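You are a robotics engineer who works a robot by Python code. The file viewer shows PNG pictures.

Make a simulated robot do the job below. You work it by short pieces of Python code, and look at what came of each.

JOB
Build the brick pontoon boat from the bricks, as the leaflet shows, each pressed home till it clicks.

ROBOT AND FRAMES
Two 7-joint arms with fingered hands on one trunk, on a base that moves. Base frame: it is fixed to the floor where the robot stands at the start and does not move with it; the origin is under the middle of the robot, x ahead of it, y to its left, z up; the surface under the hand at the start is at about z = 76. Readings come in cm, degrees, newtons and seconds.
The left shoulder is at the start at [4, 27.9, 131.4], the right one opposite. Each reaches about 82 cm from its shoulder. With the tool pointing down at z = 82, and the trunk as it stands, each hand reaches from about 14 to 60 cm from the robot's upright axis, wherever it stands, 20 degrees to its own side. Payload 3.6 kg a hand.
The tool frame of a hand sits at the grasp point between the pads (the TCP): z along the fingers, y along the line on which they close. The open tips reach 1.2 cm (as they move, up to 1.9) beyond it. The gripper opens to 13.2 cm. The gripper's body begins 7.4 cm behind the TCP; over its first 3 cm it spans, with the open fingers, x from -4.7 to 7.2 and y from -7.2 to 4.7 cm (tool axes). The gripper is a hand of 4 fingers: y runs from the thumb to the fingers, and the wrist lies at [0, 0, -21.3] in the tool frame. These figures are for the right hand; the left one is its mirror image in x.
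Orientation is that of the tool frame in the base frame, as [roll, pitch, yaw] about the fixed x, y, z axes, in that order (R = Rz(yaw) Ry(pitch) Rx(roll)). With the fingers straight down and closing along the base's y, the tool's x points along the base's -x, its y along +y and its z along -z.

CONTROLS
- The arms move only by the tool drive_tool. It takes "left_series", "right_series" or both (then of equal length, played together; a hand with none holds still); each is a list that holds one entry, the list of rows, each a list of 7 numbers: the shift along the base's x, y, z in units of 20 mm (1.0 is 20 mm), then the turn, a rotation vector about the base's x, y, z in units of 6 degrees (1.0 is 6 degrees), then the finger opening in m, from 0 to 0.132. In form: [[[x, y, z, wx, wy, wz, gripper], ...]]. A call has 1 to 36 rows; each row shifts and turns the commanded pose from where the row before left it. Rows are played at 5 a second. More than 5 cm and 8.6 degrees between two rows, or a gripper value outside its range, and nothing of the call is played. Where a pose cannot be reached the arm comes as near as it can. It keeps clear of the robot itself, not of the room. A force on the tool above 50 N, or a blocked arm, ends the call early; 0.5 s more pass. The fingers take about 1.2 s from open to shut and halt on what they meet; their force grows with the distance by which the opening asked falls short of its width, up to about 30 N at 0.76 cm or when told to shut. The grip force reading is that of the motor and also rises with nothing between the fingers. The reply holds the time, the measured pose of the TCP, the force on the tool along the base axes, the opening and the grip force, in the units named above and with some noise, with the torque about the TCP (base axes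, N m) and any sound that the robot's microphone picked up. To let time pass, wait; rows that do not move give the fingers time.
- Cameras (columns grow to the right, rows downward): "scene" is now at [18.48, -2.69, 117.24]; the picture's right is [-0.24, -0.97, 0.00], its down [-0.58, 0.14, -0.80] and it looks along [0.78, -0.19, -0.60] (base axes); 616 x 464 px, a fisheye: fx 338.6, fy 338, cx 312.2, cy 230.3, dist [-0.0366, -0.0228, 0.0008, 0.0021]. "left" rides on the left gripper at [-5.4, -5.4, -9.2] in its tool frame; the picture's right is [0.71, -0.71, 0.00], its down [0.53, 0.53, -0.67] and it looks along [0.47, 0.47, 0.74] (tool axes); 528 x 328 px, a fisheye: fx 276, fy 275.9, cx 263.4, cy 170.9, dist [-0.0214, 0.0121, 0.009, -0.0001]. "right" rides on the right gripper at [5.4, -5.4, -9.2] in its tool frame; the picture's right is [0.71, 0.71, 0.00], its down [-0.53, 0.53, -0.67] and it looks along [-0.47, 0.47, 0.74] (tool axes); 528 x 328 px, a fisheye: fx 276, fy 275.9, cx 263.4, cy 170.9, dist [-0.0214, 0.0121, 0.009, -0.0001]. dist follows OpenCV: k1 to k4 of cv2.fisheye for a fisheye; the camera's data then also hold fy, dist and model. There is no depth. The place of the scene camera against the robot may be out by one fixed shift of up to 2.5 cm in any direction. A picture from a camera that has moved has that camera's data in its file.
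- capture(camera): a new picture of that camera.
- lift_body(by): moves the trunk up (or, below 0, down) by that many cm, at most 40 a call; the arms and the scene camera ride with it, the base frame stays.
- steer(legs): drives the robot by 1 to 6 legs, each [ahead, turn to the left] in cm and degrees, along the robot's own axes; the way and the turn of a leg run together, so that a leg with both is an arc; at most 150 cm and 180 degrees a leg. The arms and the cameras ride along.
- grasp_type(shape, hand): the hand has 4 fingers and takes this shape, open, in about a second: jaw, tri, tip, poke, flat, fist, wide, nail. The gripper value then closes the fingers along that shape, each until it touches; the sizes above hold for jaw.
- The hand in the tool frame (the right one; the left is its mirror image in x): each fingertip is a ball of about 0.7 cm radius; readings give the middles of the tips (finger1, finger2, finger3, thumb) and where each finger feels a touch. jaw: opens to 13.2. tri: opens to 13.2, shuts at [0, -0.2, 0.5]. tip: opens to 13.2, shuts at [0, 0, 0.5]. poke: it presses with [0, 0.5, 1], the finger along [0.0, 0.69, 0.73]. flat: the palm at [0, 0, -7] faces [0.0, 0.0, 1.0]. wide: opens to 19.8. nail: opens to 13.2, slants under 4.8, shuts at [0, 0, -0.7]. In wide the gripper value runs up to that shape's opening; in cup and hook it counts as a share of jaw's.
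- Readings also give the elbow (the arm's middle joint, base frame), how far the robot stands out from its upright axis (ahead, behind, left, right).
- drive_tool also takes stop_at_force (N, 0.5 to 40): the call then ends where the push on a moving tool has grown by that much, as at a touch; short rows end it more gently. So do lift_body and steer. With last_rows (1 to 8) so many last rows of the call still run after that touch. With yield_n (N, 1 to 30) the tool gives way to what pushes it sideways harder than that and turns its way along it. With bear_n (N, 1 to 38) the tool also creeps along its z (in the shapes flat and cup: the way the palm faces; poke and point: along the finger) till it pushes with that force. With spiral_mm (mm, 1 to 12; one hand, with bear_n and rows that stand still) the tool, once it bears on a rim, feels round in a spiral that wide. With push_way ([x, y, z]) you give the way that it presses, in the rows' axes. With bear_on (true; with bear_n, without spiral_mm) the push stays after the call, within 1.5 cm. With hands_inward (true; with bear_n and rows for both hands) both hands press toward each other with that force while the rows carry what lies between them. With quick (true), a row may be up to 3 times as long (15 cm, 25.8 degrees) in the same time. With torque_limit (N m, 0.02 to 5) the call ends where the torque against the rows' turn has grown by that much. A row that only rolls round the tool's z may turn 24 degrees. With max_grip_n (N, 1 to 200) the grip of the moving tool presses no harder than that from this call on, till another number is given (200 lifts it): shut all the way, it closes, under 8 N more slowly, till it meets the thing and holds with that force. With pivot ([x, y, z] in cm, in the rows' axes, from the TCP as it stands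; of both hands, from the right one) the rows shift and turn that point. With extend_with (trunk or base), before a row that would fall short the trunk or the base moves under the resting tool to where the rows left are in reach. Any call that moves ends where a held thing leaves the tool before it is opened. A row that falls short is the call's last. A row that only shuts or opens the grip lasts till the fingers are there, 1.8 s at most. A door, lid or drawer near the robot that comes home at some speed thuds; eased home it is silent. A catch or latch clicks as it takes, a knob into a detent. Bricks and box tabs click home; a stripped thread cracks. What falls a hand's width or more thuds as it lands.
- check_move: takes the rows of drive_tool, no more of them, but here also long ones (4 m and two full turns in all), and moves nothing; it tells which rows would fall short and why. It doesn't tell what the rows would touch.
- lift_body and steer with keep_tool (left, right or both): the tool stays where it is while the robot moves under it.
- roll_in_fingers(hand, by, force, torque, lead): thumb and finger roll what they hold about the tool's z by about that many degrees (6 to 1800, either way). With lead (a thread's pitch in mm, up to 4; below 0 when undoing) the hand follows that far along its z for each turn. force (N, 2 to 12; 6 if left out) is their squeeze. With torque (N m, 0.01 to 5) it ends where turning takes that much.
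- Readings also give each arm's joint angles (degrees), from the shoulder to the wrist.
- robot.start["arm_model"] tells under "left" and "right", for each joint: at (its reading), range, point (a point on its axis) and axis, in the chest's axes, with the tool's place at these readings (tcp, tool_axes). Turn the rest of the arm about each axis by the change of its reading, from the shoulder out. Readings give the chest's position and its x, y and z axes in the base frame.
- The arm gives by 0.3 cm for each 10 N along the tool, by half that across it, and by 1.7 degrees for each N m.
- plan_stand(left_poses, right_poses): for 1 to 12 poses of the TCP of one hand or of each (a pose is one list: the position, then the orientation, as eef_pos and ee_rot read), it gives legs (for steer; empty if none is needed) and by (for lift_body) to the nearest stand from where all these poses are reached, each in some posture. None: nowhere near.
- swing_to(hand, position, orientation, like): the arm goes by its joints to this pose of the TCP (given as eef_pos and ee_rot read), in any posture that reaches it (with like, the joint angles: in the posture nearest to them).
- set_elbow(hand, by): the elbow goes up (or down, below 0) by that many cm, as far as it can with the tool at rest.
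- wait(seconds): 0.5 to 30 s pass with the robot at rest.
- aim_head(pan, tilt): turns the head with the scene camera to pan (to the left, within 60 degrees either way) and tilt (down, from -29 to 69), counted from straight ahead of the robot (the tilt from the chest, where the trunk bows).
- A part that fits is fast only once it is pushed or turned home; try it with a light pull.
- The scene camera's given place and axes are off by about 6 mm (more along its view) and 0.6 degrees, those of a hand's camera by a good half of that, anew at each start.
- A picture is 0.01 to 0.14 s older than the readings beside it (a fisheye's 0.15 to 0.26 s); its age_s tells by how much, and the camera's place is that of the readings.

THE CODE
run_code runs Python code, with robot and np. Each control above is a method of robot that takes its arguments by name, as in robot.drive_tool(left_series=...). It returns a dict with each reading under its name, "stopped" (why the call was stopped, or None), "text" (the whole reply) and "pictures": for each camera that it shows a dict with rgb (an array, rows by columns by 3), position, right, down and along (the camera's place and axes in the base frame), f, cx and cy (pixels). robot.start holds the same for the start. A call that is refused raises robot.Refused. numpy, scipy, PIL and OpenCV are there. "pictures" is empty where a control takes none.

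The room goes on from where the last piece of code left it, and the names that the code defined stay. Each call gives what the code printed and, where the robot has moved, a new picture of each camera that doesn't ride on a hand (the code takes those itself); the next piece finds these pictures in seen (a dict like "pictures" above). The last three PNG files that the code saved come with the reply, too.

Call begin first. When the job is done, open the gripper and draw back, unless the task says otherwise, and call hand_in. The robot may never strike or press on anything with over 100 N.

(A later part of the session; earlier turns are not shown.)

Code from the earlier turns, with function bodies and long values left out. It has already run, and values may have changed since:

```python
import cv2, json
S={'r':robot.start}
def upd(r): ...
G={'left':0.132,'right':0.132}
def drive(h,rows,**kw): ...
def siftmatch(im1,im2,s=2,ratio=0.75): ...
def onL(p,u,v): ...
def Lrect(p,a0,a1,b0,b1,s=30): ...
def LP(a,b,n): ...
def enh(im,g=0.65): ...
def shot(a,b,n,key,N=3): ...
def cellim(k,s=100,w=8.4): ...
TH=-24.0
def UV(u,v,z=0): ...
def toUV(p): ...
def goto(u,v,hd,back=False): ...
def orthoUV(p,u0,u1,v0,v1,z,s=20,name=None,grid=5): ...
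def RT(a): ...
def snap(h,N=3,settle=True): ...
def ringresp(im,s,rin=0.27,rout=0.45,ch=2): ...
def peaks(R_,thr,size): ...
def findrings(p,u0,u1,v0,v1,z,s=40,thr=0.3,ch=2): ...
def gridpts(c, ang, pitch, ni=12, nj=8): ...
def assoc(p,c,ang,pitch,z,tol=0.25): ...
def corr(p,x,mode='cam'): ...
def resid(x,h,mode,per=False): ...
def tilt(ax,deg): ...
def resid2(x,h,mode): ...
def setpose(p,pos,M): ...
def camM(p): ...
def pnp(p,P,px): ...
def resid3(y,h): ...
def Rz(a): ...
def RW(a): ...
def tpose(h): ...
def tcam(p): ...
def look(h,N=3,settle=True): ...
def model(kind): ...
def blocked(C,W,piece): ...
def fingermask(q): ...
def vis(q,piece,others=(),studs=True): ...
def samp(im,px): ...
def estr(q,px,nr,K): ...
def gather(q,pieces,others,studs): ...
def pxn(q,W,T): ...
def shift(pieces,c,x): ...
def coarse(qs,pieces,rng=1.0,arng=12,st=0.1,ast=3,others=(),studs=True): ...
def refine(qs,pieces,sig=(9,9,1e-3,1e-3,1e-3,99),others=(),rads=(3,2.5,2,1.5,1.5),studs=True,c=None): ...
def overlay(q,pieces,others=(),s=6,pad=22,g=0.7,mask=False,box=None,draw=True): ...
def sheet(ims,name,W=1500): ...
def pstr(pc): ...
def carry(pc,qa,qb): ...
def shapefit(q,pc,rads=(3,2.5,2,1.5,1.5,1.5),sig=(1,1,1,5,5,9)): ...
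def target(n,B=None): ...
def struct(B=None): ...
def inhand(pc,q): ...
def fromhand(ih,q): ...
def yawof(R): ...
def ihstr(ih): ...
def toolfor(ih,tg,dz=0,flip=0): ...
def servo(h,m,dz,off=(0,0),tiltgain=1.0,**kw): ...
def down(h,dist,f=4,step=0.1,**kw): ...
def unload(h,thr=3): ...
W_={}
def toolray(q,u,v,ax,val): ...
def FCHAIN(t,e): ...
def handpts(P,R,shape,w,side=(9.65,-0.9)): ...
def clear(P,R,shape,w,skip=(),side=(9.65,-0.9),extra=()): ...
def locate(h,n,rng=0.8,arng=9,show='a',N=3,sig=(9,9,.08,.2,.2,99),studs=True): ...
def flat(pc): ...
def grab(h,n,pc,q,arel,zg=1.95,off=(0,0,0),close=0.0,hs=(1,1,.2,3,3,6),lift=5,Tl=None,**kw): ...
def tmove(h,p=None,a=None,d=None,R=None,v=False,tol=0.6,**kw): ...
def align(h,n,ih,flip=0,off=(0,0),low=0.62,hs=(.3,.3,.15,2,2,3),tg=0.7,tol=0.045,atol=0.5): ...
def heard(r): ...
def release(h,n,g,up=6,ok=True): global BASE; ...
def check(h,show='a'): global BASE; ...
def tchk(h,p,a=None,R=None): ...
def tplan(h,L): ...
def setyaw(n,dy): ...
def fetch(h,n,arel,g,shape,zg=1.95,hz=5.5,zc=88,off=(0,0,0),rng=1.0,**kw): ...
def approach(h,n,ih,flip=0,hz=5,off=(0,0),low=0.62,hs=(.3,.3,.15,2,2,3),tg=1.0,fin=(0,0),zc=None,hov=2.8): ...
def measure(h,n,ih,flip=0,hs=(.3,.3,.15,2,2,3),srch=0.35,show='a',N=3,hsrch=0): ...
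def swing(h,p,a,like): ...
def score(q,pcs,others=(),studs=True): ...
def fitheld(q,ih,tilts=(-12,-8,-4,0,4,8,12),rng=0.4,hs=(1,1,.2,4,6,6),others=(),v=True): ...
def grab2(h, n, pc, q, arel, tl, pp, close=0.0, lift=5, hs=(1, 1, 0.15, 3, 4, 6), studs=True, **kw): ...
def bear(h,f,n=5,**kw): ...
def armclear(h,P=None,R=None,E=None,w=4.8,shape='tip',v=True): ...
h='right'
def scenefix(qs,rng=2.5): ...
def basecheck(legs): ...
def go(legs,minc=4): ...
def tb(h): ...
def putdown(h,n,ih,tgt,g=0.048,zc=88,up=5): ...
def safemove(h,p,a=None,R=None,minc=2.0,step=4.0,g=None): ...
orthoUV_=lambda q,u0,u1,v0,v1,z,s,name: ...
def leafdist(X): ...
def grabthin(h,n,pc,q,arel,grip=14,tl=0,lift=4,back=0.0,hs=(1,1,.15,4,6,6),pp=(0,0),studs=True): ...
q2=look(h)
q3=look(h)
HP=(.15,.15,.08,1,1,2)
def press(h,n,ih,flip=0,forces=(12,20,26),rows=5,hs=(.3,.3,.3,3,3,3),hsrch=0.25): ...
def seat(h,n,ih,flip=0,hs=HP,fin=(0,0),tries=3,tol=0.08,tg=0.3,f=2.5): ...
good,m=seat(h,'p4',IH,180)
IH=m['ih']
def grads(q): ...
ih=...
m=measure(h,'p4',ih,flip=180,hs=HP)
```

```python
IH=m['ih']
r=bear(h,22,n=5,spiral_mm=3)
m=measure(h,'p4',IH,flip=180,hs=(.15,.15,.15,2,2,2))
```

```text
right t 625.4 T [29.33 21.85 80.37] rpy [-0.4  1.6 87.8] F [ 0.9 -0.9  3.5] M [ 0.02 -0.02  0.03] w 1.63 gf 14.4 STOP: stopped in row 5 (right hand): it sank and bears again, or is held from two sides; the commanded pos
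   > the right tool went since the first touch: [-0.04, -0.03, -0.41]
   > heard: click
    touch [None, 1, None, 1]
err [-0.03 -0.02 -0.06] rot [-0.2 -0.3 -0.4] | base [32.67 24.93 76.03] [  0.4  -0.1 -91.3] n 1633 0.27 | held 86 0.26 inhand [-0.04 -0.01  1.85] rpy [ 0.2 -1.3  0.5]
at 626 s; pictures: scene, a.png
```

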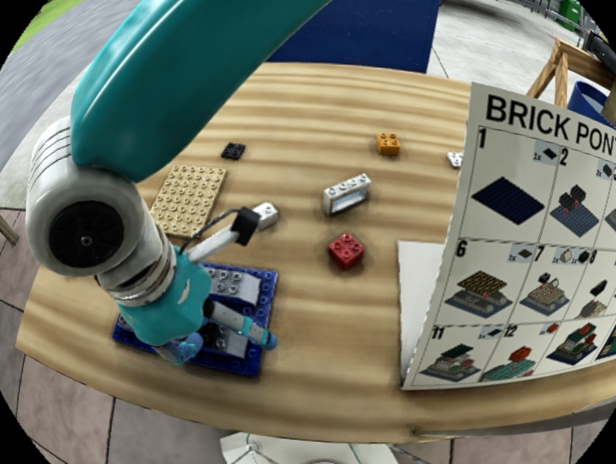

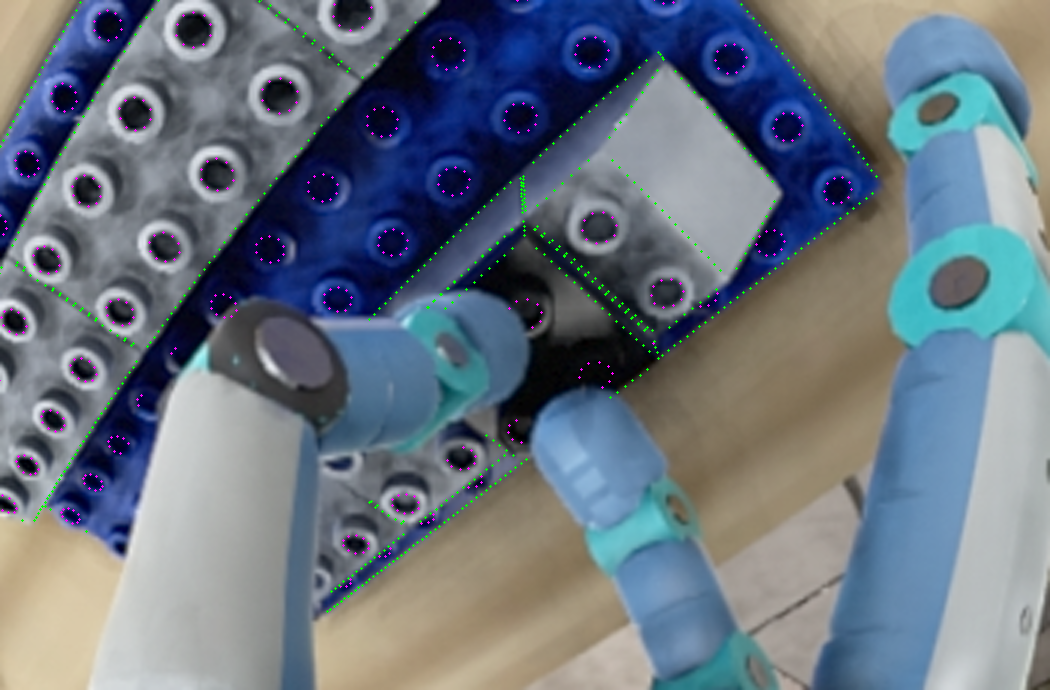

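```python
release(h,'p4',0.036)
safemove(h,[36,20,92],a=60,step=6); tmove(h,[36,5,110],a=20); tmove(h,[30,-18,114],a=0); armclear(h)
tb('left')
for legs in ([[-16,-20],[0,40],[22,0],[0,-85]],[[-12,0],[0,25],[21,0],[0,-88]]):
    basecheck(legs)
```

```text
right t 627.0 T [29.38 21.95 80.42] rpy [-0.4  1.6 87.8] F [-0.5 -0.2 -0.3] M [ 0.01 -0.01  0.  ] w 1.6 gf 14.1 
right t 628.0 T [29.39 21.96 80.45] rpy [-0.4  1.6 87.8] F [1.  0.3 0.1] M [0.05 0.   0.02] w 3.72 gf 0.2 
base pos [32.92 24.98 76.1 ] rpy [  0.2  -0.  -91. ] mad 0.25
BASE updated
leaflet clearance {'fingers': 10.8, 'palm': 14.7, 'wrist': 16.7, 'cam': 9.0, 'fore': 14.2} elbow [ 49.11  -2.73 125.68]
right t 635.3 T [ 35.41   2.09 110.47] rpy [-0.3  0.4 17.7] F [ 0.  -0.5  0.2] M [ 0.03  0.   -0.02] w 3.63 gf 0.2 
   > right hand out of reach, approached as far as the arm can: row 2 (row 2: joint 4, 6 at its end (1 is at the shoulder); short by 2.4 cm and 2.0 degrees)
Traceback (most recent call last):
  File "code85", line 3, in <module>
    safemove(h,[36,20,92],a=60,step=6); tmove(h,[36,5,110],a=20); tmove(h,[30,-18,114],a=0); armclear(h)
                                                                  ~~~~~^^^^^^^^^^^^^^^^^^^^
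  File "code45", line 10, in tmove
    tb(h); raise Exception('fell short: goal %s'%goal)
           ^^^^^^^^^^^^^^^^^^^^^^^^^^^^^^^^^^^^^^^^^^^
Exception: fell short: goal [ 30. -18. 114.]
at 635 s; pictures: scene, a.png
```

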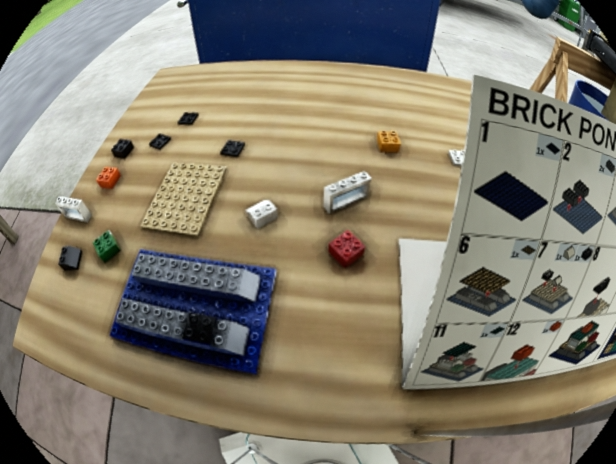

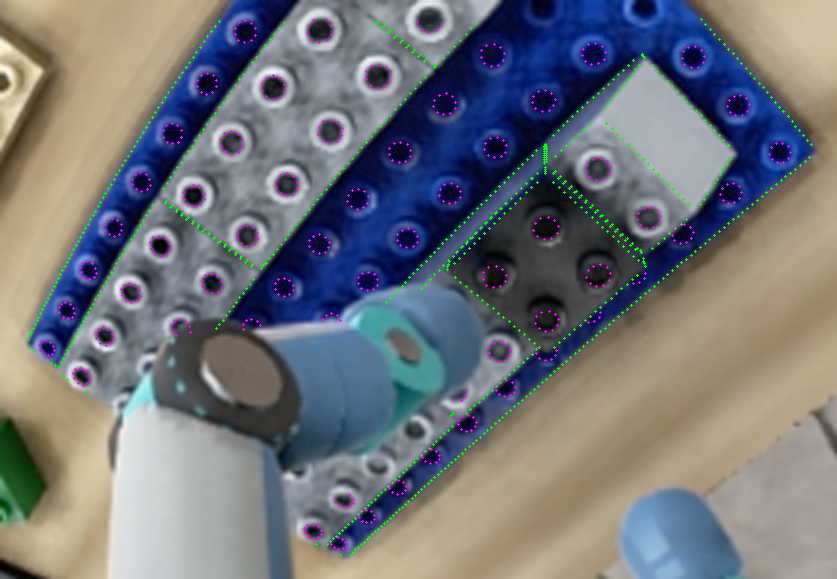

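```python
tmove(h,[48,-8,112],a=10); armclear(h)
go([[-20,0]])
go(goto(-17,24.5,TH-25))
x,y,hd=S['r']['robot x, y, heading']; p=toUV([x,y]); t=np.array([2,16])-p; a=np.degrees(np.arctan2(t[1],t[0]))
legs=[[0,float(a-(hd-TH))],[float(np.linalg.norm(t)),0]]; print(legs,a); basecheck(legs)
```

```text
leaflet clearance {'fingers': 10.2, 'palm': 14.3, 'wrist': 25.9, 'cam': 17.9, 'fore': 23.7} elbow [ 45.97 -36.55 130.25]
end [-13.2  -5.2] 30.5 leg clearance 15.1 column clearance 5.7
None [-13.8  -5.1] 31.0
left t 638.9 T [ -4.96  40.22 107.52] rpy [ 0.4  0.2 42.6] F [-0.1 -0.2  0.6] M [-0.01 -0.03 -0.02] w 4.44 gf 0.1 
right t 638.9 T [ 30.62 -18.19 112.12] rpy [ 0.  -0.3  9.8] F [ 0.1  0.4 -0.8] M [ 0.01 -0.01  0.02] w 3.62 gf 0.0 
[[0, 65.16239274770572], [29.788356481794988, 0], [0, -121.16239274770572]]
end [-17.   24.5] -25.0 leg clearance 12.8 column clearance 23.1
None [-14.9  29.1] -23.9
left t 649.3 T [ 27.32  48.84 107.32] rpy [  0.4   0.4 -11.9] F [ 0.2 -0.4  0.6] M [ 0.01  0.   -0.02] w 4.44 gf 0.0 
right t 649.3 T [  0.59 -14.06 111.95] rpy [ -0.   -0.1 -44.8] F [-0.1 -0.5  0.4] M [0.01 0.01 0.02] w 3.62 gf 0.2 
[[0, -13.825406669976196], [21.331909601087492, 0]] -37.725406669976195
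end [ 2. 16.] -37.7 leg clearance 9.6 column clearance 7.3
at 649 s; pictures: scene
```

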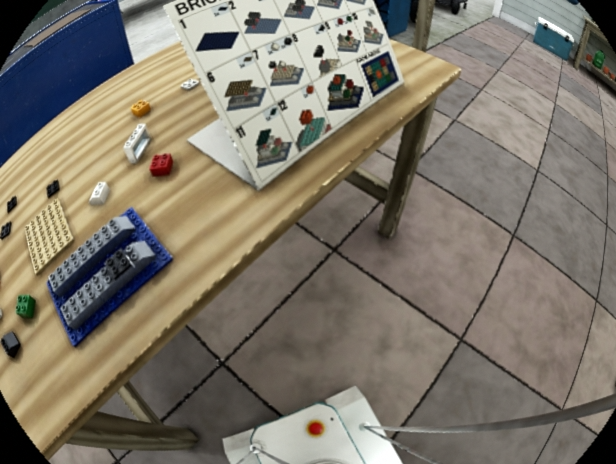

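```python
go([[0,-14],[20.5,0],[0,12]])
r=upd(robot.lift_body(by=-5,keep_tool='both')); print(r['trunk travel left (down, up)'])
upd(robot.aim_head(pan=30,tilt=55))
h='left'; print(S['r']['left_joint angles'])
tmove(h,[50,40,92],a=-20,g=0.048); print(S['r']['left_joint angles'])
for n in ('pA','pB','pC'):
    for dy in (0,-90):
        a=yawof(W_[n][2])+dy; print(n,round(a),clear(W_[n][1]+[0,0,1.2],RW(a),'tip',4.8,skip=[n]),clear(W_[n][1]+[0,0,1.7],RW(a),'tip',1,skip=[n],side=(7.5,.35)))
    tchk(h,W_[n][1]+[0,0,1.0],a)
```

```text
end [ 1.3 16.5] -25.9 leg clearance 9.6 column clearance 8.0
None [ 1.1 15.8] -26.1
left t 653.0 T [ 44.    33.36 107.2 ] rpy [  0.4   0.3 -14.1] F [-0.7 -0.3  0.1] M [ 0.01  0.02 -0.03] w 4.44 gf 0.0 
right t 653.0 T [ 14.76 -28.3  111.78] rpy [ -0.1  -0.3 -46.9] F [0.5 1.  0.4] M [-0.01  0.01  0.02] w 3.62 gf 0.1 
[-51.3, 16.3]
[65.4, 94.7, -59.3, 136.5, -79.9, 84.0, -20.1]
[45.4, 91.9, -69.2, 120.6, -98.5, 64.3, -41.7]
pA -3 [('table', -0.02)] [('table', 0.48), ('pB', 1.01, 'f0')]
pA -93 [('table', -0.02)] [('table', 0.48)]
left [68.3 37.4 77.1] every row is in reach
pB -13 [('table', -0.02), ('pA', 1.15, 'f2')] [('table', 0.48), ('pA', -0.16, 'f2')]
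pB -103 [('table', -0.02)] [('table', 0.48)]
left [61.7 40.8 77.1] every row is in reach
pC -7 [('table', -0.02), ('tan', 0.34, 'f0')] [('table', 0.48), ('tan', -0.35, 'f0')]
pC -97 [('table', -0.02), ('tan', 0.64, 'f3')] [('table', 0.48)]
left [59.8 26.1 77.1] every row is in reach
at 658 s; pictures: scene
```

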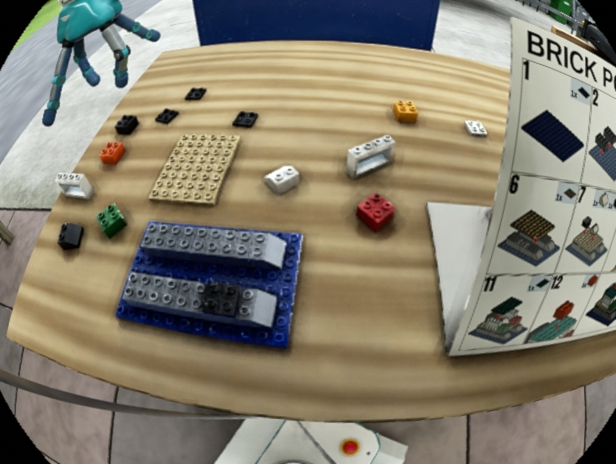

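```python
def grabstud(h,n,pc,q,arel,grip=14,lift=3,back=0.5,zin=1.84,hs=(1,1,.12,3,3,6)):
    Y=Rz(yawof(pc[2])); R=RW(yawof(pc[2])+arel)
    goal=lambda p: p[1]+[0,0,1.55]
    d=goal(pc)-q['T']; tmove(h,d=[d[0],d[1],0],R=R)
    tmove(h,d=[0,0,d[2]+0.2],step=1.0,stop_at_force=4)
    for it in range(3):
        q0,p0=locate(h,n,rng=0.45,arng=3,show=None); e=goal(p0)-q0['T']; print('grasp offset',e)
        if np.abs(e[:2]).max()<0.1: break
        tmove(h,d=[e[0],e[1],0])
    r=down(h,1.0,f=1.8,step=0.1); print(r.get(h+'_touch'))
    if not r['stopped']: raise Exception('no touch')
    tmove(h,d=[0,0,back])
    q0,p0=locate(h,n,rng=0.3,arng=3,show=None); ih=inhand(p0,q0); print('before',ihstr(ih))
    r=drive(h,[[0]*6+[0.0]],max_grip_n=grip); r=drive(h,[[0]*6+[0.0]]*3); tb(h); print(r[h+'_fingertips'],r.get(h+'_touch'))
    r=tmove(h,d=[0,0,lift],step=0.6,v=True); upd(robot.wait(seconds=1)); print(S['r'].get(h+'_touch'),S['r'][h+'_grip_width'])
    q2=look(h)
    ih,hp=fitheld(q2,(ih[0],np.array([0,0,zin]),ih[2]),tilts=(-4,0,4),hs=hs,rng=0.3); print(q2['tips'].tolist())
    sheet([overlay(q2,[hp],s=4,g=0.5)],'a'); return ih
n='pC'; setyaw(n,-90)
q,pc=fetch(h,n,0,0.046,'tip',zg=1.2,hz=4.5,zc=86)
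IH=grabstud(h,n,pc,q,0)
```

```text
clear [('table', -0.02), ('tan', 0.74, 'f3')]
pC p22 pos [59.98 26.   76.15] rpy [  0.   -0.  -99.7] sc 0.74 n 159 mad 0.24
pC p22 pos [60.12 25.96 76.17] rpy [  0.   -0.  -99.6] sc 0.74 n 174 mad 0.30
grasp offset [ 0.04  0.18 -0.19]
pC p22 pos [59.92 25.92 76.13] rpy [  0.   -0.  -99.6] sc 0.73 n 171 mad 0.27
grasp offset [-0.05  0.09 -0.09]
left t 667.5 T [59.88 25.86 77.25] rpy [  0.3   0.  -99.5] F [ 1.1 -0.4  2.7] M [-0.02 -0.04 -0.01] w 4.63 gf 0.1 STOP: stopped in row 7 (left hand): the force on the tool changed by as much as was asked; the commanded p
[None, [0.02, 2.93, 1.42], None, [0.03, -3.11, 1.2]]
pC p22 pos [60.03 25.9  76.11] rpy [  0.   -0.  -99.5] sc 0.69 n 175 mad 0.30
before inhand [ 0.04 -0.04  1.46] rpy [-0.4 -0.1  0.1]
left t 671.3 T [60.06 25.73 77.71] rpy [  0.3   0.  -99.5] F [1.  1.2 2.5] M [-0.01  0.04 -0.01] w 2.1 gf 14.2 
[[-8.17, 0.04, 0.09], [-0.02, 1.47, 0.48], [7.8, 0.02, 0.27], [0.02, -1.7, 0.46]] [None, [0.04, 1.35, 1.17], None, [-0.03, -1.8, 1.24]]
left t 673.0 T [60.01 25.82 80.67] rpy [  0.3   0.  -99.5] F [ 0.4 -0.2 -0.1] M [-0.01 -0.    0.03] w 2.11 gf 13.9 
[None, [0.0, 1.39, 1.21], None, [-0.04, -1.83, 1.28]] 2.11
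  t -4 sc 0.830 mad 0.22 n 115 inhand [ 0.1  -0.16  1.72] rpy [ 0.4 -0.8 -0.1]
  t 4 sc 0.828 mad 0.25 n 116 inhand [ 0.12 -0.15  1.74] rpy [ 0.4  0.4 -0. ]
  t 0 sc 0.826 mad 0.25 n 116 inhand [ 0.11 -0.15  1.73] rpy [ 0.4 -0.2 -0.1]
[[-7.64, -0.04, 0.44], [-0.02, 1.47, 0.48], [7.62, 0.01, 0.45], [0.02, -1.7, 0.46]]
at 674 s; pictures: scene, b.png, a.png
```

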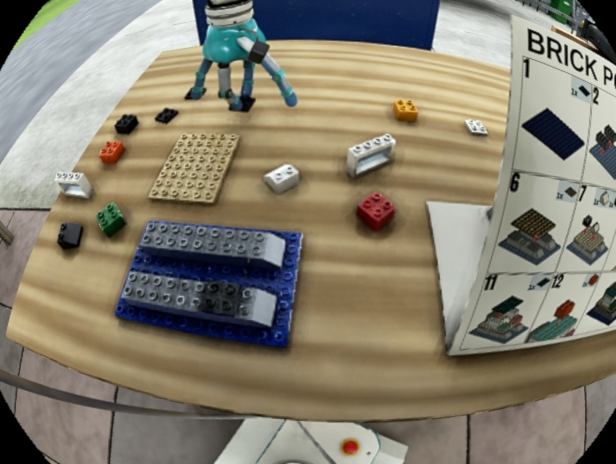

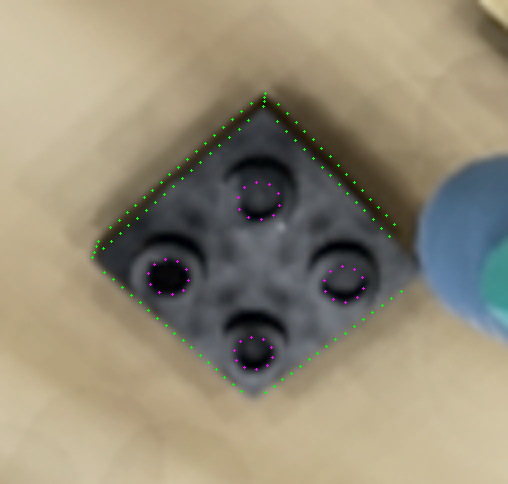

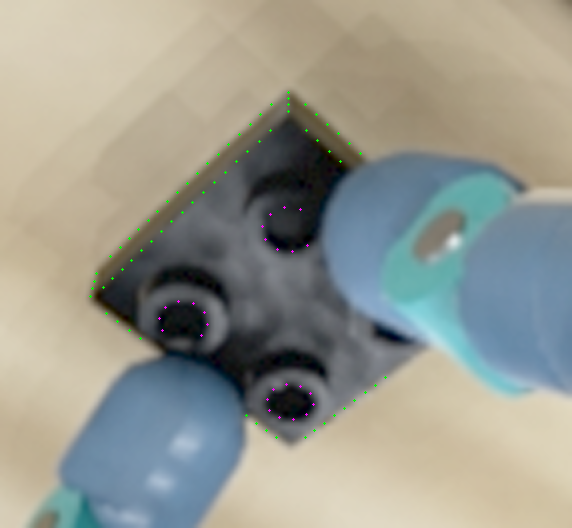

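```python
tmove(h,d=[0,0,-2.5],step=0.8); down(h,1.0,f=1.8,step=0.1)
drive(h,[[0]*6+[0.036]]); tb(h)
q0,p0=locate(h,n,rng=0.4,arng=3,show=None); ih=inhand(p0,q0); print(ihstr(ih))
tmove(h,d=p0[1]+[0,0,1.84]-q0['T'])
q0,p0=locate(h,n,rng=0.4,arng=3,show=None); ih=inhand(p0,q0); print(ihstr(ih))
r=drive(h,[[0]*6+[0.0]],max_grip_n=14); r=drive(h,[[0]*6+[0.0]]*2); tb(h); print(r[h+'_fingertips'],r.get(h+'_touch'))
```

```text
left t 677.3 T [60.05 25.84 77.76] rpy [  0.3   0.  -99.5] F [ 0.5 -0.4  1.3] M [-0.02  0.01 -0.05] w 2.11 gf 14.0 STOP: stopped in row 6 (left hand): the force on the tool changed by as much as was asked; the commanded p
left t 678.5 T [60.06 25.84 77.71] rpy [  0.3   0.  -99.5] F [ 0.1 -1.   0.9] M [0.01 0.   0.  ] w 3.68 gf 0.0 
pC p22 pos [59.84 25.96 76.12] rpy [  0.   -0.  -99.5] sc 0.70 n 148 mad 0.25
inhand [ 0.09 -0.24  1.59] rpy [-0.3 -0.1  0.1]
pC p22 pos [59.97 26.1  76.17] rpy [  0.   -0.  -99.5] sc 0.74 n 162 mad 0.29
inhand [0.03 0.14 1.93] rpy [-0.3 -0.   0. ]
left t 682.4 T [59.78 26.07 78.03] rpy [  0.3   0.  -99.7] F [ 0.2 -0.9  2.7] M [-0.01 -0.03 -0.02] w 0.27 gf 13.5 
[[-8.4, 0.08, -0.02], [-0.07, 1.32, 0.51], [8.33, 0.06, 0.06], [-0.03, -0.69, 0.67]] [None, [-0.03, 1.01, 1.33], None, [-0.09, -0.76, 1.27]]
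at 682 s; pictures: scene
```

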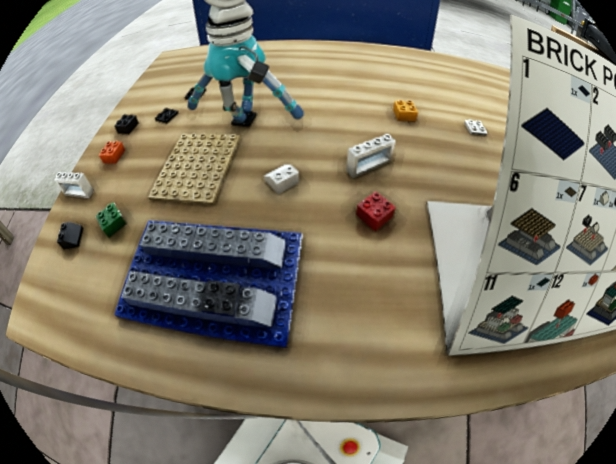

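```python
r=tmove(h,d=[0,0,1.5],step=0.5,v=True); upd(robot.wait(seconds=1.5)); print(S['r'].get(h+'_touch'),S['r'][h+'_grip_width'],S['r'][h+'_fingertips'])
q2=look(h)
ih,hp=fitheld(q2,(ih[0],np.array([0,0.15,1.9]),ih[2]),tilts=(-4,0,4),hs=(1,1,.2,4,4,6),rng=0.4); print(pstr(hp))
sheet([overlay(q2,[hp],s=4,g=0.5)],'a')
```

```text
left t 683.7 T [59.98 26.14 79.34] rpy [  0.2   0.1 -99.6] F [-0.1  0.4  0.4] M [0.01 0.07 0.02] w 0.25 gf 13.6 
[None, [-0.02, 1.26, 1.4], None, [0.02, -0.8, 1.34]] 0.25 [[-7.55, -0.01, 0.43], [-0.03, 1.34, 0.65], [7.54, 0.0, 0.41], [-0.03, -0.69, 0.67]]
  t 0 sc 0.766 mad 0.23 n 92 inhand [0.09 0.17 2.01] rpy [-1.5 -0.2  0.5]
  t -4 sc 0.761 mad 0.18 n 91 inhand [0.09 0.17 2.02] rpy [-1.4 -0.7  0.4]
  t 4 sc 0.756 mad 0.26 n 95 inhand [0.1  0.16 2.  ] rpy [-1.6  0.5  0.6]
p22 pos [60.16 26.2  77.32] rpy [ -1.3  -0.2 -99.1]
at 686 s; pictures: scene, a.png
```

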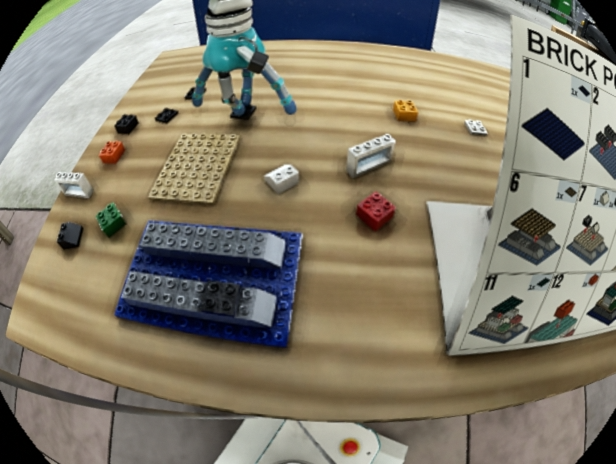

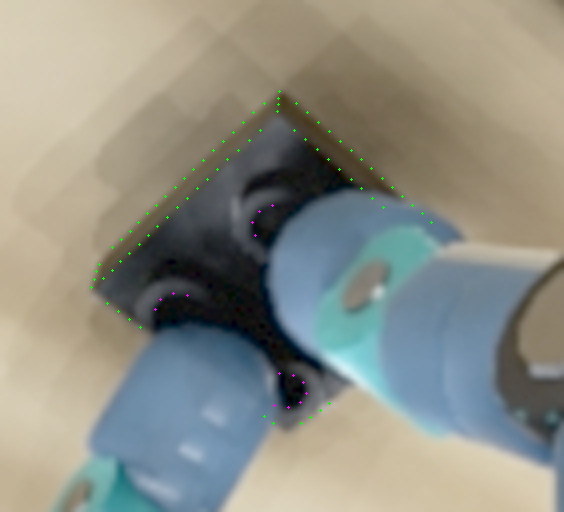

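```python
IH=ih; del W_['pC']
def finish(h,n,ih,flip,hs,g,f=20,sp=3,fin=(0,0),up=6):
    down(h,0.7,f=2.5)
    m=measure(h,n,ih,flip,hs=hs); ih=m['ih']
    if np.abs(m['e'][:2]-fin).max()>0.2 or m['e'][2]>0.6: print('NOT SEATED'); return False,m
    r=bear(h,f,n=5,spiral_mm=sp); ok=any('click' in l for l in heard(r))
    m=measure(h,n,ih,flip,hs=(.2,.2,.15,2,2,2))
    if ok and abs(m['e'][2])<0.2 and np.abs(m['e'][:2]).max()<0.2: release(h,n,g,up=up)
    else: print('NO CLICK or off')
    return ok,m
tmove(h,d=[0,0,3.5],step=1.0); print(S['r'][h+'_fingertips'])
m=approach(h,'p3',IH,flip=0,hz=2.2,hs=HP,tg=0.5,hov=1.6); IH=m['ih']
ok,m=finish(h,'p3',IH,0,HP,0.036)
```

```text
[[-7.55, -0.01, 0.43], [-0.03, 1.34, 0.65], [7.54, 0.0, 0.41], [-0.03, -0.69, 0.67]]
err [-0.02  0.15  1.37] rot [-0.4  0.4  0.7] | base [32.89 24.96 76.11] [ -0.1  -0.6 -91.6] n 1446 0.31 | held 93 0.35 inhand [0.1  0.22 2.03] rpy [-1.7 -0.4  0.7]
err [0.08 0.03 0.75] rot [-0.2  0.  -0.1] | base [32.97 25.03 76.09] [ -0.1  -0.6 -91.6] n 1456 0.31 | held 84 0.23 inhand [0.12 0.23 2.04] rpy [-1.8 -0.5  0.7]
err [-0.04  0.01  0.72] rot [-0.2 -0.  -0.3] | base [32.78 24.92 76.14] [ -0.1  -0.7 -91.7] n 1451 0.32 | held 84 0.18 inhand [0.11 0.22 2.05] rpy [-1.9 -0.6  0.5]
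left t 694.2 T [35.6  21.63 81.02] rpy [  1.6  -0.1 -92.4] F [ 1.4 -0.8  2. ] M [ 0.   -0.05 -0.02] w 0.24 gf 14.1 STOP: stopped in row 6 (left hand): the force on the tool changed by as much as was asked; the commanded p
err [-0.04 -0.02  0.3 ] rot [-0.1 -0.1 -0.2] | base [32.82 24.96 76.09] [ -0.   -0.6 -91.6] n 1469 0.33 | held 87 0.25 inhand [0.12 0.24 2.05] rpy [-1.9 -0.6  0.5]
left t 711.6 T [35.45 21.69 80.67] rpy [  1.7  -0.3 -92.4] F [ 0.1 -1.9  6.5] M [0.03 0.01 0.01] w 0.18 gf 13.8 
   > the left tool went since the first touch: [-0.18, 0.14, -0.32]
    touch [None, 1, None, 1]
err [-0.04  0.05 -0.04] rot [-0.6  0.4  0.2] | base [32.63 25.01 76.04] [ -0.1  -0.7 -92.2] n 1499 0.34 | held 99 0.26 inhand [0.1  0.24 2.08] rpy [-2.4  0.1  0.4]
NO CLICK or off
at 712 s; pictures: scene, a.png
```

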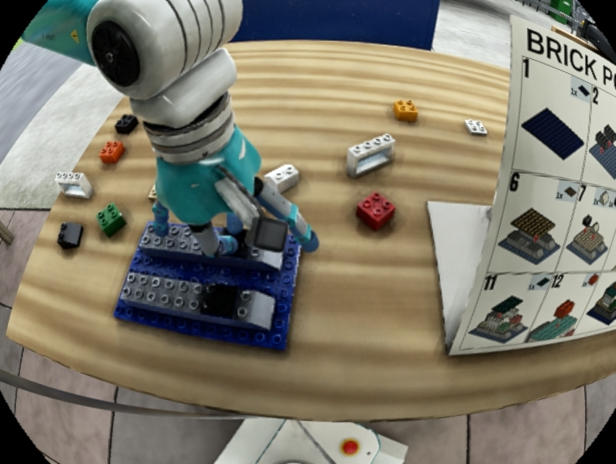

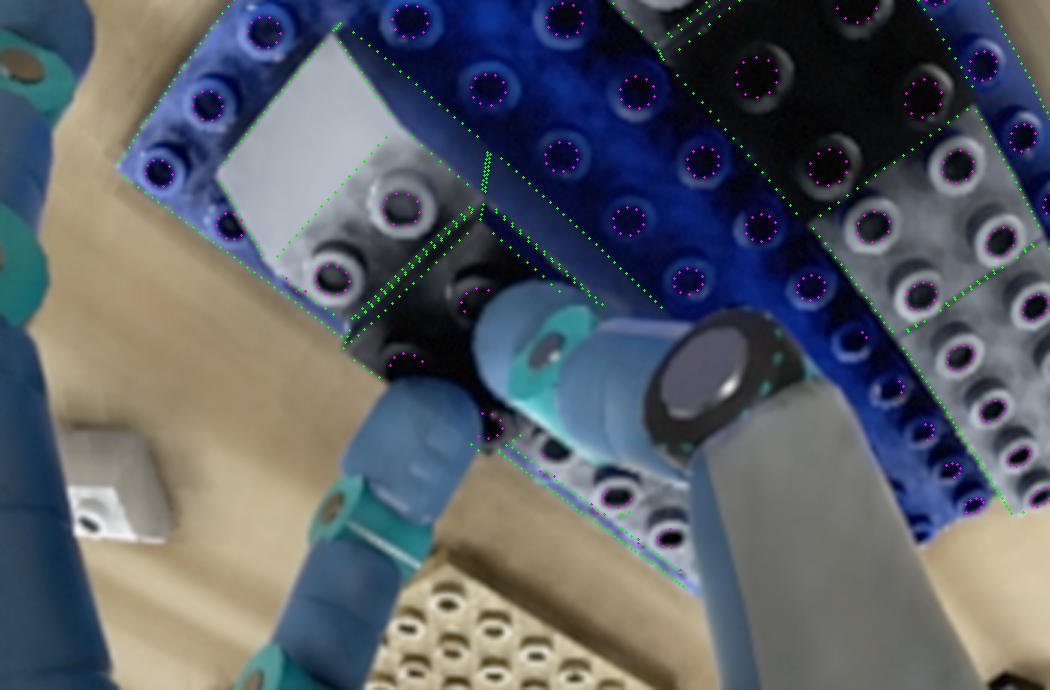

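```python
IH=m['ih']
ok,m=press(h,'p3',IH,forces=(14,20,25),hs=(.15,.15,.15,2,2,2),hsrch=0)
```

```text
left t 713.3 T [35.47 21.67 80.66] rpy [  1.8  -0.3 -92.3] F [-0.8 -0.6 13.3] M [-0.   -0.12  0.02] w 0.18 gf 14.2 
   > heard: click
    touch [None, 1, None, 1]
err [-0.04  0.05 -0.12] rot [-0.2  0.2  0.4] | base [32.67 24.99 76.13] [ -0.1  -0.6 -92.2] n 1498 0.33 | held 67 0.31 inhand [0.09 0.26 2.06] rpy [-2.2 -0.1  0.6]
at 714 s; pictures: scene, a.png
```

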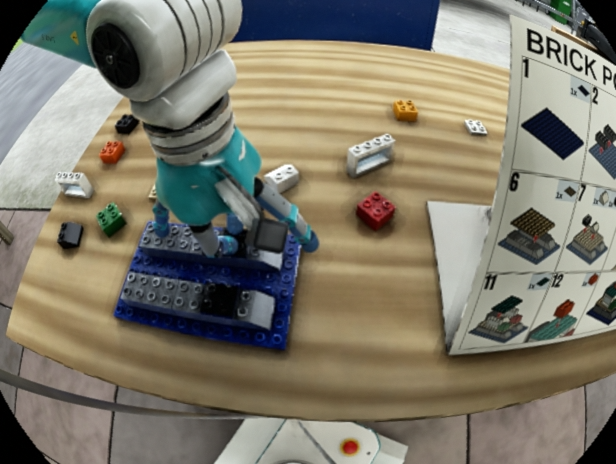

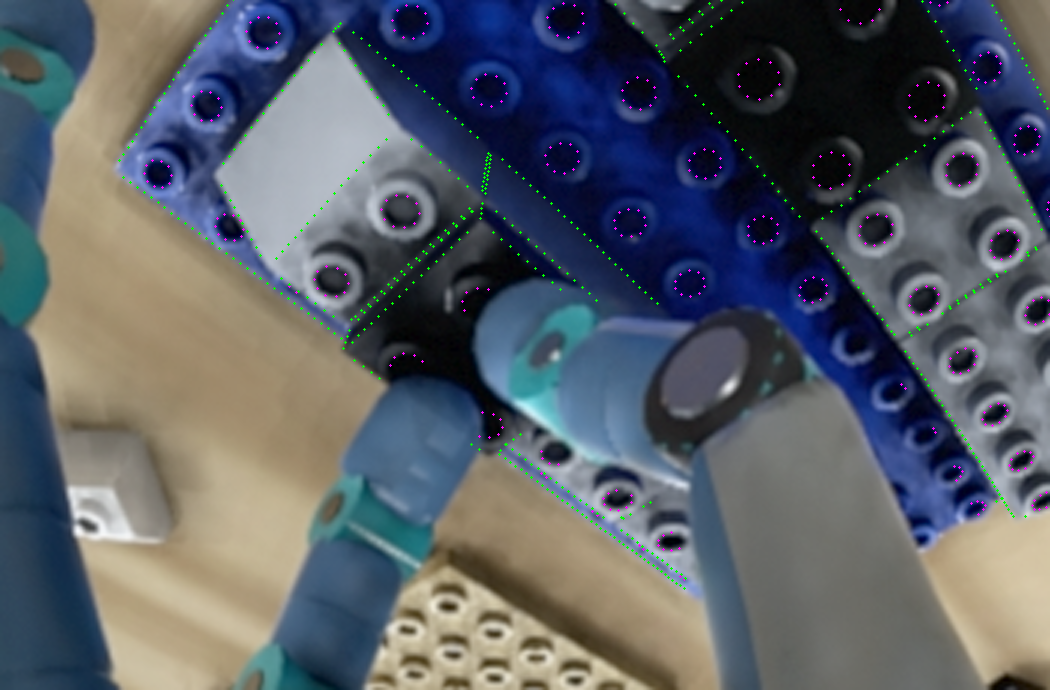

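```python
release(h,'p3',0.036)
n='pB'; setyaw(n,-90)
q,pc=fetch(h,n,0,0.044,'tip',zg=1.2,hz=4.5,zc=86)
IH=grabstud(h,n,pc,q,0,back=0.72,lift=2)
```

```text
left t 715.9 T [35.57 22.06 80.59] rpy [  1.7  -0.1 -92.4] F [-0.6  0.3  0. ] M [-0.02 -0.1   0.  ] w 0.16 gf 13.5 
left t 717.2 T [35.57 22.03 80.62] rpy [  1.6  -0.1 -92.4] F [-0.4  0.8  0.4] M [0.03 0.03 0.02] w 3.69 gf 0.0 
base pos [32.31 25.17 76.22] rpy [ -0.2  -0.6 -92.3] mad 0.27
BASE updated
clear [('table', -0.02)]
pB p22 pos [61.84 40.66 76.13] rpy [   0.    -0.  -111.7] sc 0.75 n 167 mad 0.22
pB p22 pos [62.03 40.62 76.09] rpy [  -0.    -0.  -111.5] sc 0.75 n 172 mad 0.26
grasp offset [-0.05  0.09 -0.17]
left t 728.1 T [61.91 40.61 77.22] rpy [   0.    -0.3 -111.6] F [-0.5 -0.2  2.5] M [ 0.03 -0.06 -0.02] w 4.44 gf 0.0 STOP: stopped in row 8 (left hand): the force on the tool changed by as much as was asked; the commanded p
[None, [0.04, 2.76, 1.31], None, [0.19, -3.13, 1.32]]
pB p22 pos [61.96 40.7  76.11] rpy [   0.    -0.  -111.3] sc 0.72 n 166 mad 0.23
before inhand [ 0.07 -0.08  1.88] rpy [0.1 0.2 0.2]
left t 732.1 T [61.97 40.67 78.08] rpy [   0.1   -0.3 -111.6] F [ 0.5 -0.1  3. ] M [-0.01 -0.06 -0.01] w 0.01 gf 13.7 
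[[-8.23, 0.07, 0.1], [0.05, 1.1, 0.69], [8.12, 0.02, 0.2], [0.01, -0.88, 0.63]] [None, [0.03, 1.09, 1.38], None, [0.04, -1.05, 1.24]]
left t 733.3 T [61.99 40.45 80.12] rpy [   0.    -0.3 -111.6] F [ 0.5  0.6 -0.5] M [-0.    0.01 -0.02] w 0.01 gf 14.2 
[None, [-0.01, 0.99, 1.38], None, [-0.05, -0.86, 1.31]] 0.01
  t 0 sc 0.764 mad 0.21 n 92 inhand [ 0.07 -0.01  1.97] rpy [-2.3  0.3  0.7]
  t 4 sc 0.762 mad 0.27 n 92 inhand [ 0.08 -0.01  1.94] rpy [-2.4  1.7  0.7]
  t -4 sc 0.758 mad 0.27 n 88 inhand [ 0.06 -0.01  1.95] rpy [-2.1 -0.9  0.8]
[[-7.54, -0.06, 0.37], [0.05, 1.1, 0.69], [7.61, 0.04, 0.37], [-0.05, -0.78, 0.59]]
at 735 s; pictures: scene, b.png, a.png
```

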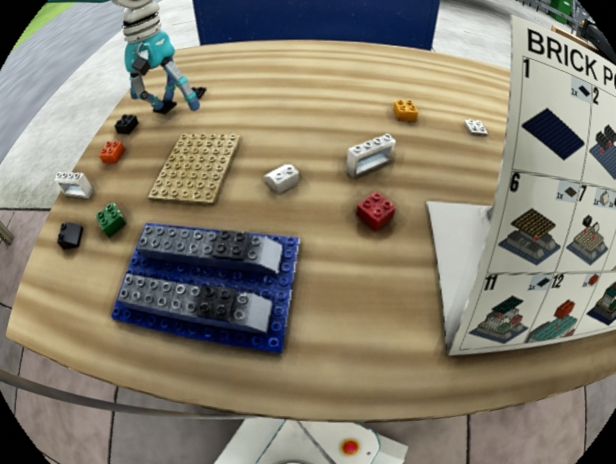

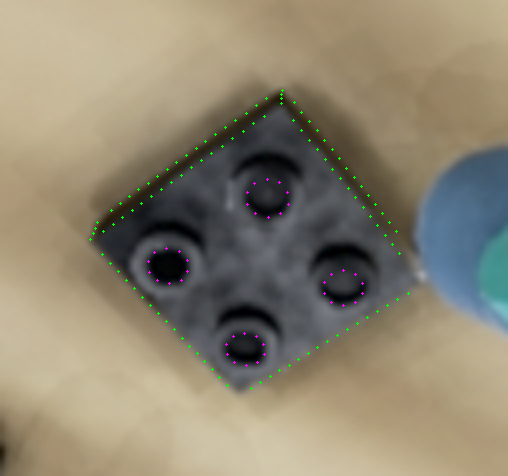

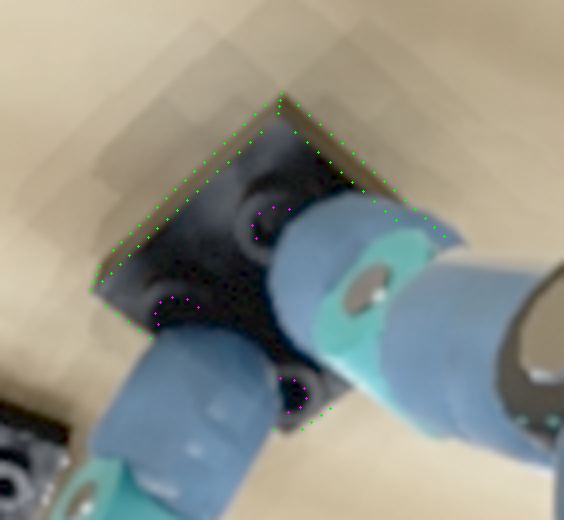

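```python
del W_['pB']
def clicked(r): return any('click' in l for l in heard(r))
def finish(h,n,ih,flip,hs,g,f=(13,19),sp=2,fin=(0,0),up=6,fs=20):
    down(h,0.7,f=2.5)
    m=measure(h,n,ih,flip,hs=hs); ih=m['ih']
    if np.abs(m['e'][:2]-fin).max()>0.07 and m['e'][2]<0.6:
        servo(h,m,0.55,fin,tiltgain=0); m=align(h,n,ih,flip,fin,0.52,hs,0.2); ih=m['ih']
        down(h,0.7,f=2.5); m=measure(h,n,ih,flip,hs=hs); ih=m['ih']
    if np.abs(m['e'][:2]-fin).max()>0.2 or m['e'][2]>0.6: print('NOT SEATED'); return False,m
    ok=False
    for ff in f:
        if not ok: ok=clicked(bear(h,ff,n=5))
    if not ok:
        m=measure(h,n,ih,flip,hs=(.2,.2,.15,2,2,2)); ih=m['ih']
        if m['e'][2]>0.2:
            drive(h,[[0,0,0.2,0,0,0,G[h]]]); ok=clicked(bear(h,fs,n=5,spiral_mm=sp))
        if not ok: ok=clicked(bear(h,fs,n=6))
    m=measure(h,n,ih,flip,hs=(.2,.2,.15,2,2,2))
    if ok and abs(m['e'][2])<0.22 and np.abs(m['e'][:2]).max()<0.2: release(h,n,g,up=up)
    else: print('NO CLICK or off')
    return ok,m
P,R=toolfor(IH,target('p1'),0); print(clear(P,R,'tip',0.6,side=(7.5,.35)),clear(P,R,'tip',3.6))
tmove(h,d=[0,0,3.5],step=1.0); print(S['r'][h+'_fingertips'])
FB=(-0.03,0.03)
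m=approach(h,'p1',IH,flip=0,hz=2.4,hs=HP,tg=0.4,hov=1.6,fin=FB); IH=m['ih']
ok,m=finish(h,'p1',IH,0,HP,0.036,fin=FB)
```

```text
[('table', 3.26), ('#g1', 0.34, 'f3'), ('#g3', 0.54, 'f2'), ('#p3', 0.39, 'f2')] [('table', 3.2), ('#g1', 0.96, 'f3'), ('#p3', 1.18, 'f2')]
[[-7.54, -0.06, 0.37], [0.05, 1.1, 0.69], [7.61, 0.04, 0.37], [-0.05, -0.78, 0.59]]
err [ 0.09 -0.05  1.5 ] rot [-0.3  0.5  0.1] | base [32.41 25.25 76.21] [ -0.1  -0.5 -92.4] n 887 0.32 | held 87 0.36 inhand [0.09 0.02 1.99] rpy [-2.5  0.3  0.6]
err [0.12 0.08 0.87] rot [-0.5  0.4 -0.2] | base [32.36 25.22 76.28] [ -0.1  -0.5 -92.4] n 858 0.34 | held 88 0.32 inhand [0.08 0.06 2.03] rpy [-2.7  0.3  0.4]
err [-0.07 -0.04  0.52] rot [-0.3 -0.  -0.3] | base [32.32 25.32 76.21] [ -0.2  -0.5 -92.3] n 843 0.35 | held 86 0.35 inhand [0.11 0.05 2.05] rpy [-2.9  0.1  0.3]
err [0.04 0.15 0.64] rot [-0.5 -0.1  0.2] | base [32.35 25.36 76.12] [ -0.2  -0.4 -92.5] n 855 0.35 | held 90 0.35 inhand [0.11 0.06 2.07] rpy [-3.   0.1  0.3]
err [-0.01 -0.04  0.6 ] rot [-0.2 -0.1 -0.2] | base [32.38 25.22 76.23] [ -0.1  -0.5 -92.4] n 854 0.33 | held 89 0.29 inhand [0.08 0.07 2.09] rpy [-3.  -0.   0.2]
err [-0.    0.15  0.62] rot [-0.2 -0.1  0. ] | base [32.45 25.21 76.16] [ -0.1  -0.5 -92.3] n 847 0.35 | held 91 0.31 inhand [0.1  0.07 2.1 ] rpy [-3.  -0.1  0.4]
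left t 746.8 T [35.81 31.54 81.04] rpy [  2.7  -0.5 -92.6] F [-1.   0.4  1.9] M [-0.02 -0.01 -0.02] w 0.01 gf 13.7 STOP: stopped in row 6 (left hand): the force on the tool changed by as much as was asked; the commanded p
err [-0.03  0.06  0.23] rot [-0.1 -0.1 -0.1] | base [32.45 25.3  76.21] [ -0.2  -0.4 -92.4] n 846 0.36 | held 85 0.29 inhand [0.1  0.08 2.11] rpy [-2.9 -0.1  0.1]
left t 748.7 T [35.86 31.51 80.66] rpy [  2.9  -0.6 -92.9] F [-1.8 -0.4  8.9] M [ 0.02 -0.04  0.05] w 0.02 gf 14.0 
    touch [None, 1, None, 1]
left t 750.0 T [35.87 31.52 80.63] rpy [  3.   -0.7 -92.7] F [-1.8  1.7 17.8] M [ 0.05 -0.09  0.05] w 0.03 gf 14.1 
   > heard: click
    touch [None, 1, None, 1]
err [-0.03  0.06 -0.11] rot [0.5 0.  0.3] | base [32.51 25.3  76.16] [ -0.2  -0.5 -92.5] n 840 0.34 | held 70 0.36 inhand [0.12 0.06 2.09] rpy [-2.7  0.2  0.5]
left t 752.5 T [35.9  31.73 80.68] rpy [  2.6  -0.5 -92.9] F [ 0.4 -0.8  1.3] M [-0.02 -0.03  0.01] w 0.01 gf 13.8 
left t 753.8 T [35.85 31.72 80.71] rpy [  2.5  -0.5 -92.8] F [-0.1 -0.2 -0.2] M [-0.03 -0.01  0.02] w 3.82 gf 0.1 
base pos [32.28 25.43 76.15] rpy [ -0.1  -0.5 -92. ] mad 0.21
BASE updated
at 756 s; pictures: scene, a.png
```

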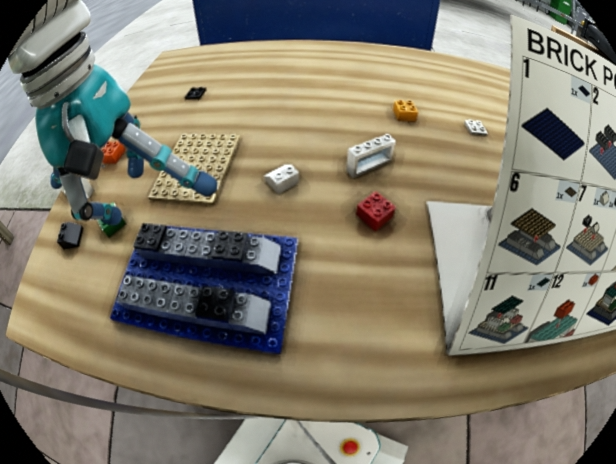

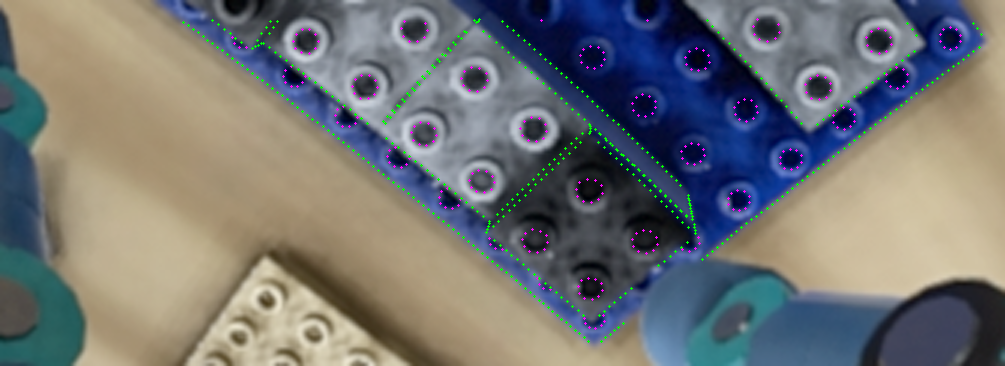

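```python
def align(h,n,ih,flip=0,off=(0,0),low=0.62,hs=(.3,.3,.15,2,2,3),tg=0.7,tol=0.05,atol=0.5):
    off=np.array(off,float)
    for it in range(5):
        m=measure(h,n,ih,flip,hs=hs); ih=m['ih']; e=m['e'][:2]-off
        if np.abs(e).max()<tol and abs(m['er'][2])<atol and m['e'][2]<low+0.2: break
        keep=e*0.35 if (np.abs(e).max()<0.2 and it>0) else 0*e
        if it<4: servo(h,m,low,off+keep,tiltgain=tg)
    return m
n='pA'; setyaw(n,-90)
q,pc=fetch(h,n,0,0.044,'tip',zg=1.2,hz=4.5,zc=87)
IH=grabstud(h,n,pc,q,0,back=0.62,lift=2)
```

```text
clear [('table', -0.02)]
pA p22 pos [68.51 37.43 76.11] rpy [  0.   -0.  -94.7] sc 0.75 n 154 mad 0.19
pA p22 pos [68.55 37.47 76.13] rpy [  0.   -0.  -94.5] sc 0.76 n 176 mad 0.29
grasp offset [ 0.06  0.14 -0.23]
pA p22 pos [68.59 37.34 76.11] rpy [  0.   -0.  -94.7] sc 0.72 n 173 mad 0.29
grasp offset [-0.02  0.   -0.35]
left t 766.1 T [68.57 37.42 77.21] rpy [ -0.1   0.  -94.4] F [-0.7  0.1  2.6] M [-0.   -0.04  0.01] w 4.47 gf 0.1 STOP: stopped in row 8 (left hand): the force on the tool changed by as much as was asked; the commanded p
[None, [0.04, 2.71, 1.19], None, [-0.04, -3.14, 1.35]]
pA p22 pos [68.6  37.46 76.16] rpy [  0.   -0.  -94.7] sc 0.72 n 178 mad 0.29
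before inhand [-0.16 -0.02  1.76] rpy [-0.  -0.1 -0.2]
left t 769.9 T [68.63 37.6  77.92] rpy [ -0.    0.1 -94.4] F [-0.  -0.2  0.5] M [-0.01 -0.   -0.02] w 1.66 gf 6.6 
[[-7.97, 0.08, 0.18], [0.02, 1.06, 0.35], [7.9, -0.07, 0.28], [0.04, -1.06, 0.31]] [None, [0.03, 0.93, 0.94], None, [-0.02, -1.05, 1.09]]
left t 771.4 T [68.55 37.44 79.75] rpy [ -0.    0.1 -94.4] F [ 0.1 -0.5  0.4] M [-0.01 -0.04 -0.01] w 1.66 gf 6.9 
[None, [0.02, 0.9, 1.02], None, [0.09, -1.13, 0.98]] 1.66
  t 4 sc 0.786 mad 0.23 n 100 inhand [ 0.1  -0.08  1.81] rpy [0.6 0.7 0.5]
  t 0 sc 0.780 mad 0.20 n 100 inhand [ 0.1  -0.08  1.81] rpy [ 0.7 -0.1  0.4]
  t -4 sc 0.779 mad 0.20 n 100 inhand [ 0.09 -0.09  1.81] rpy [ 0.8 -0.7  0.4]
[[-7.51, -0.07, 0.39], [0.02, 1.06, 0.35], [7.45, -0.02, 0.31], [0.04, -1.06, 0.31]]
at 773 s; pictures: scene, b.png, a.png
```

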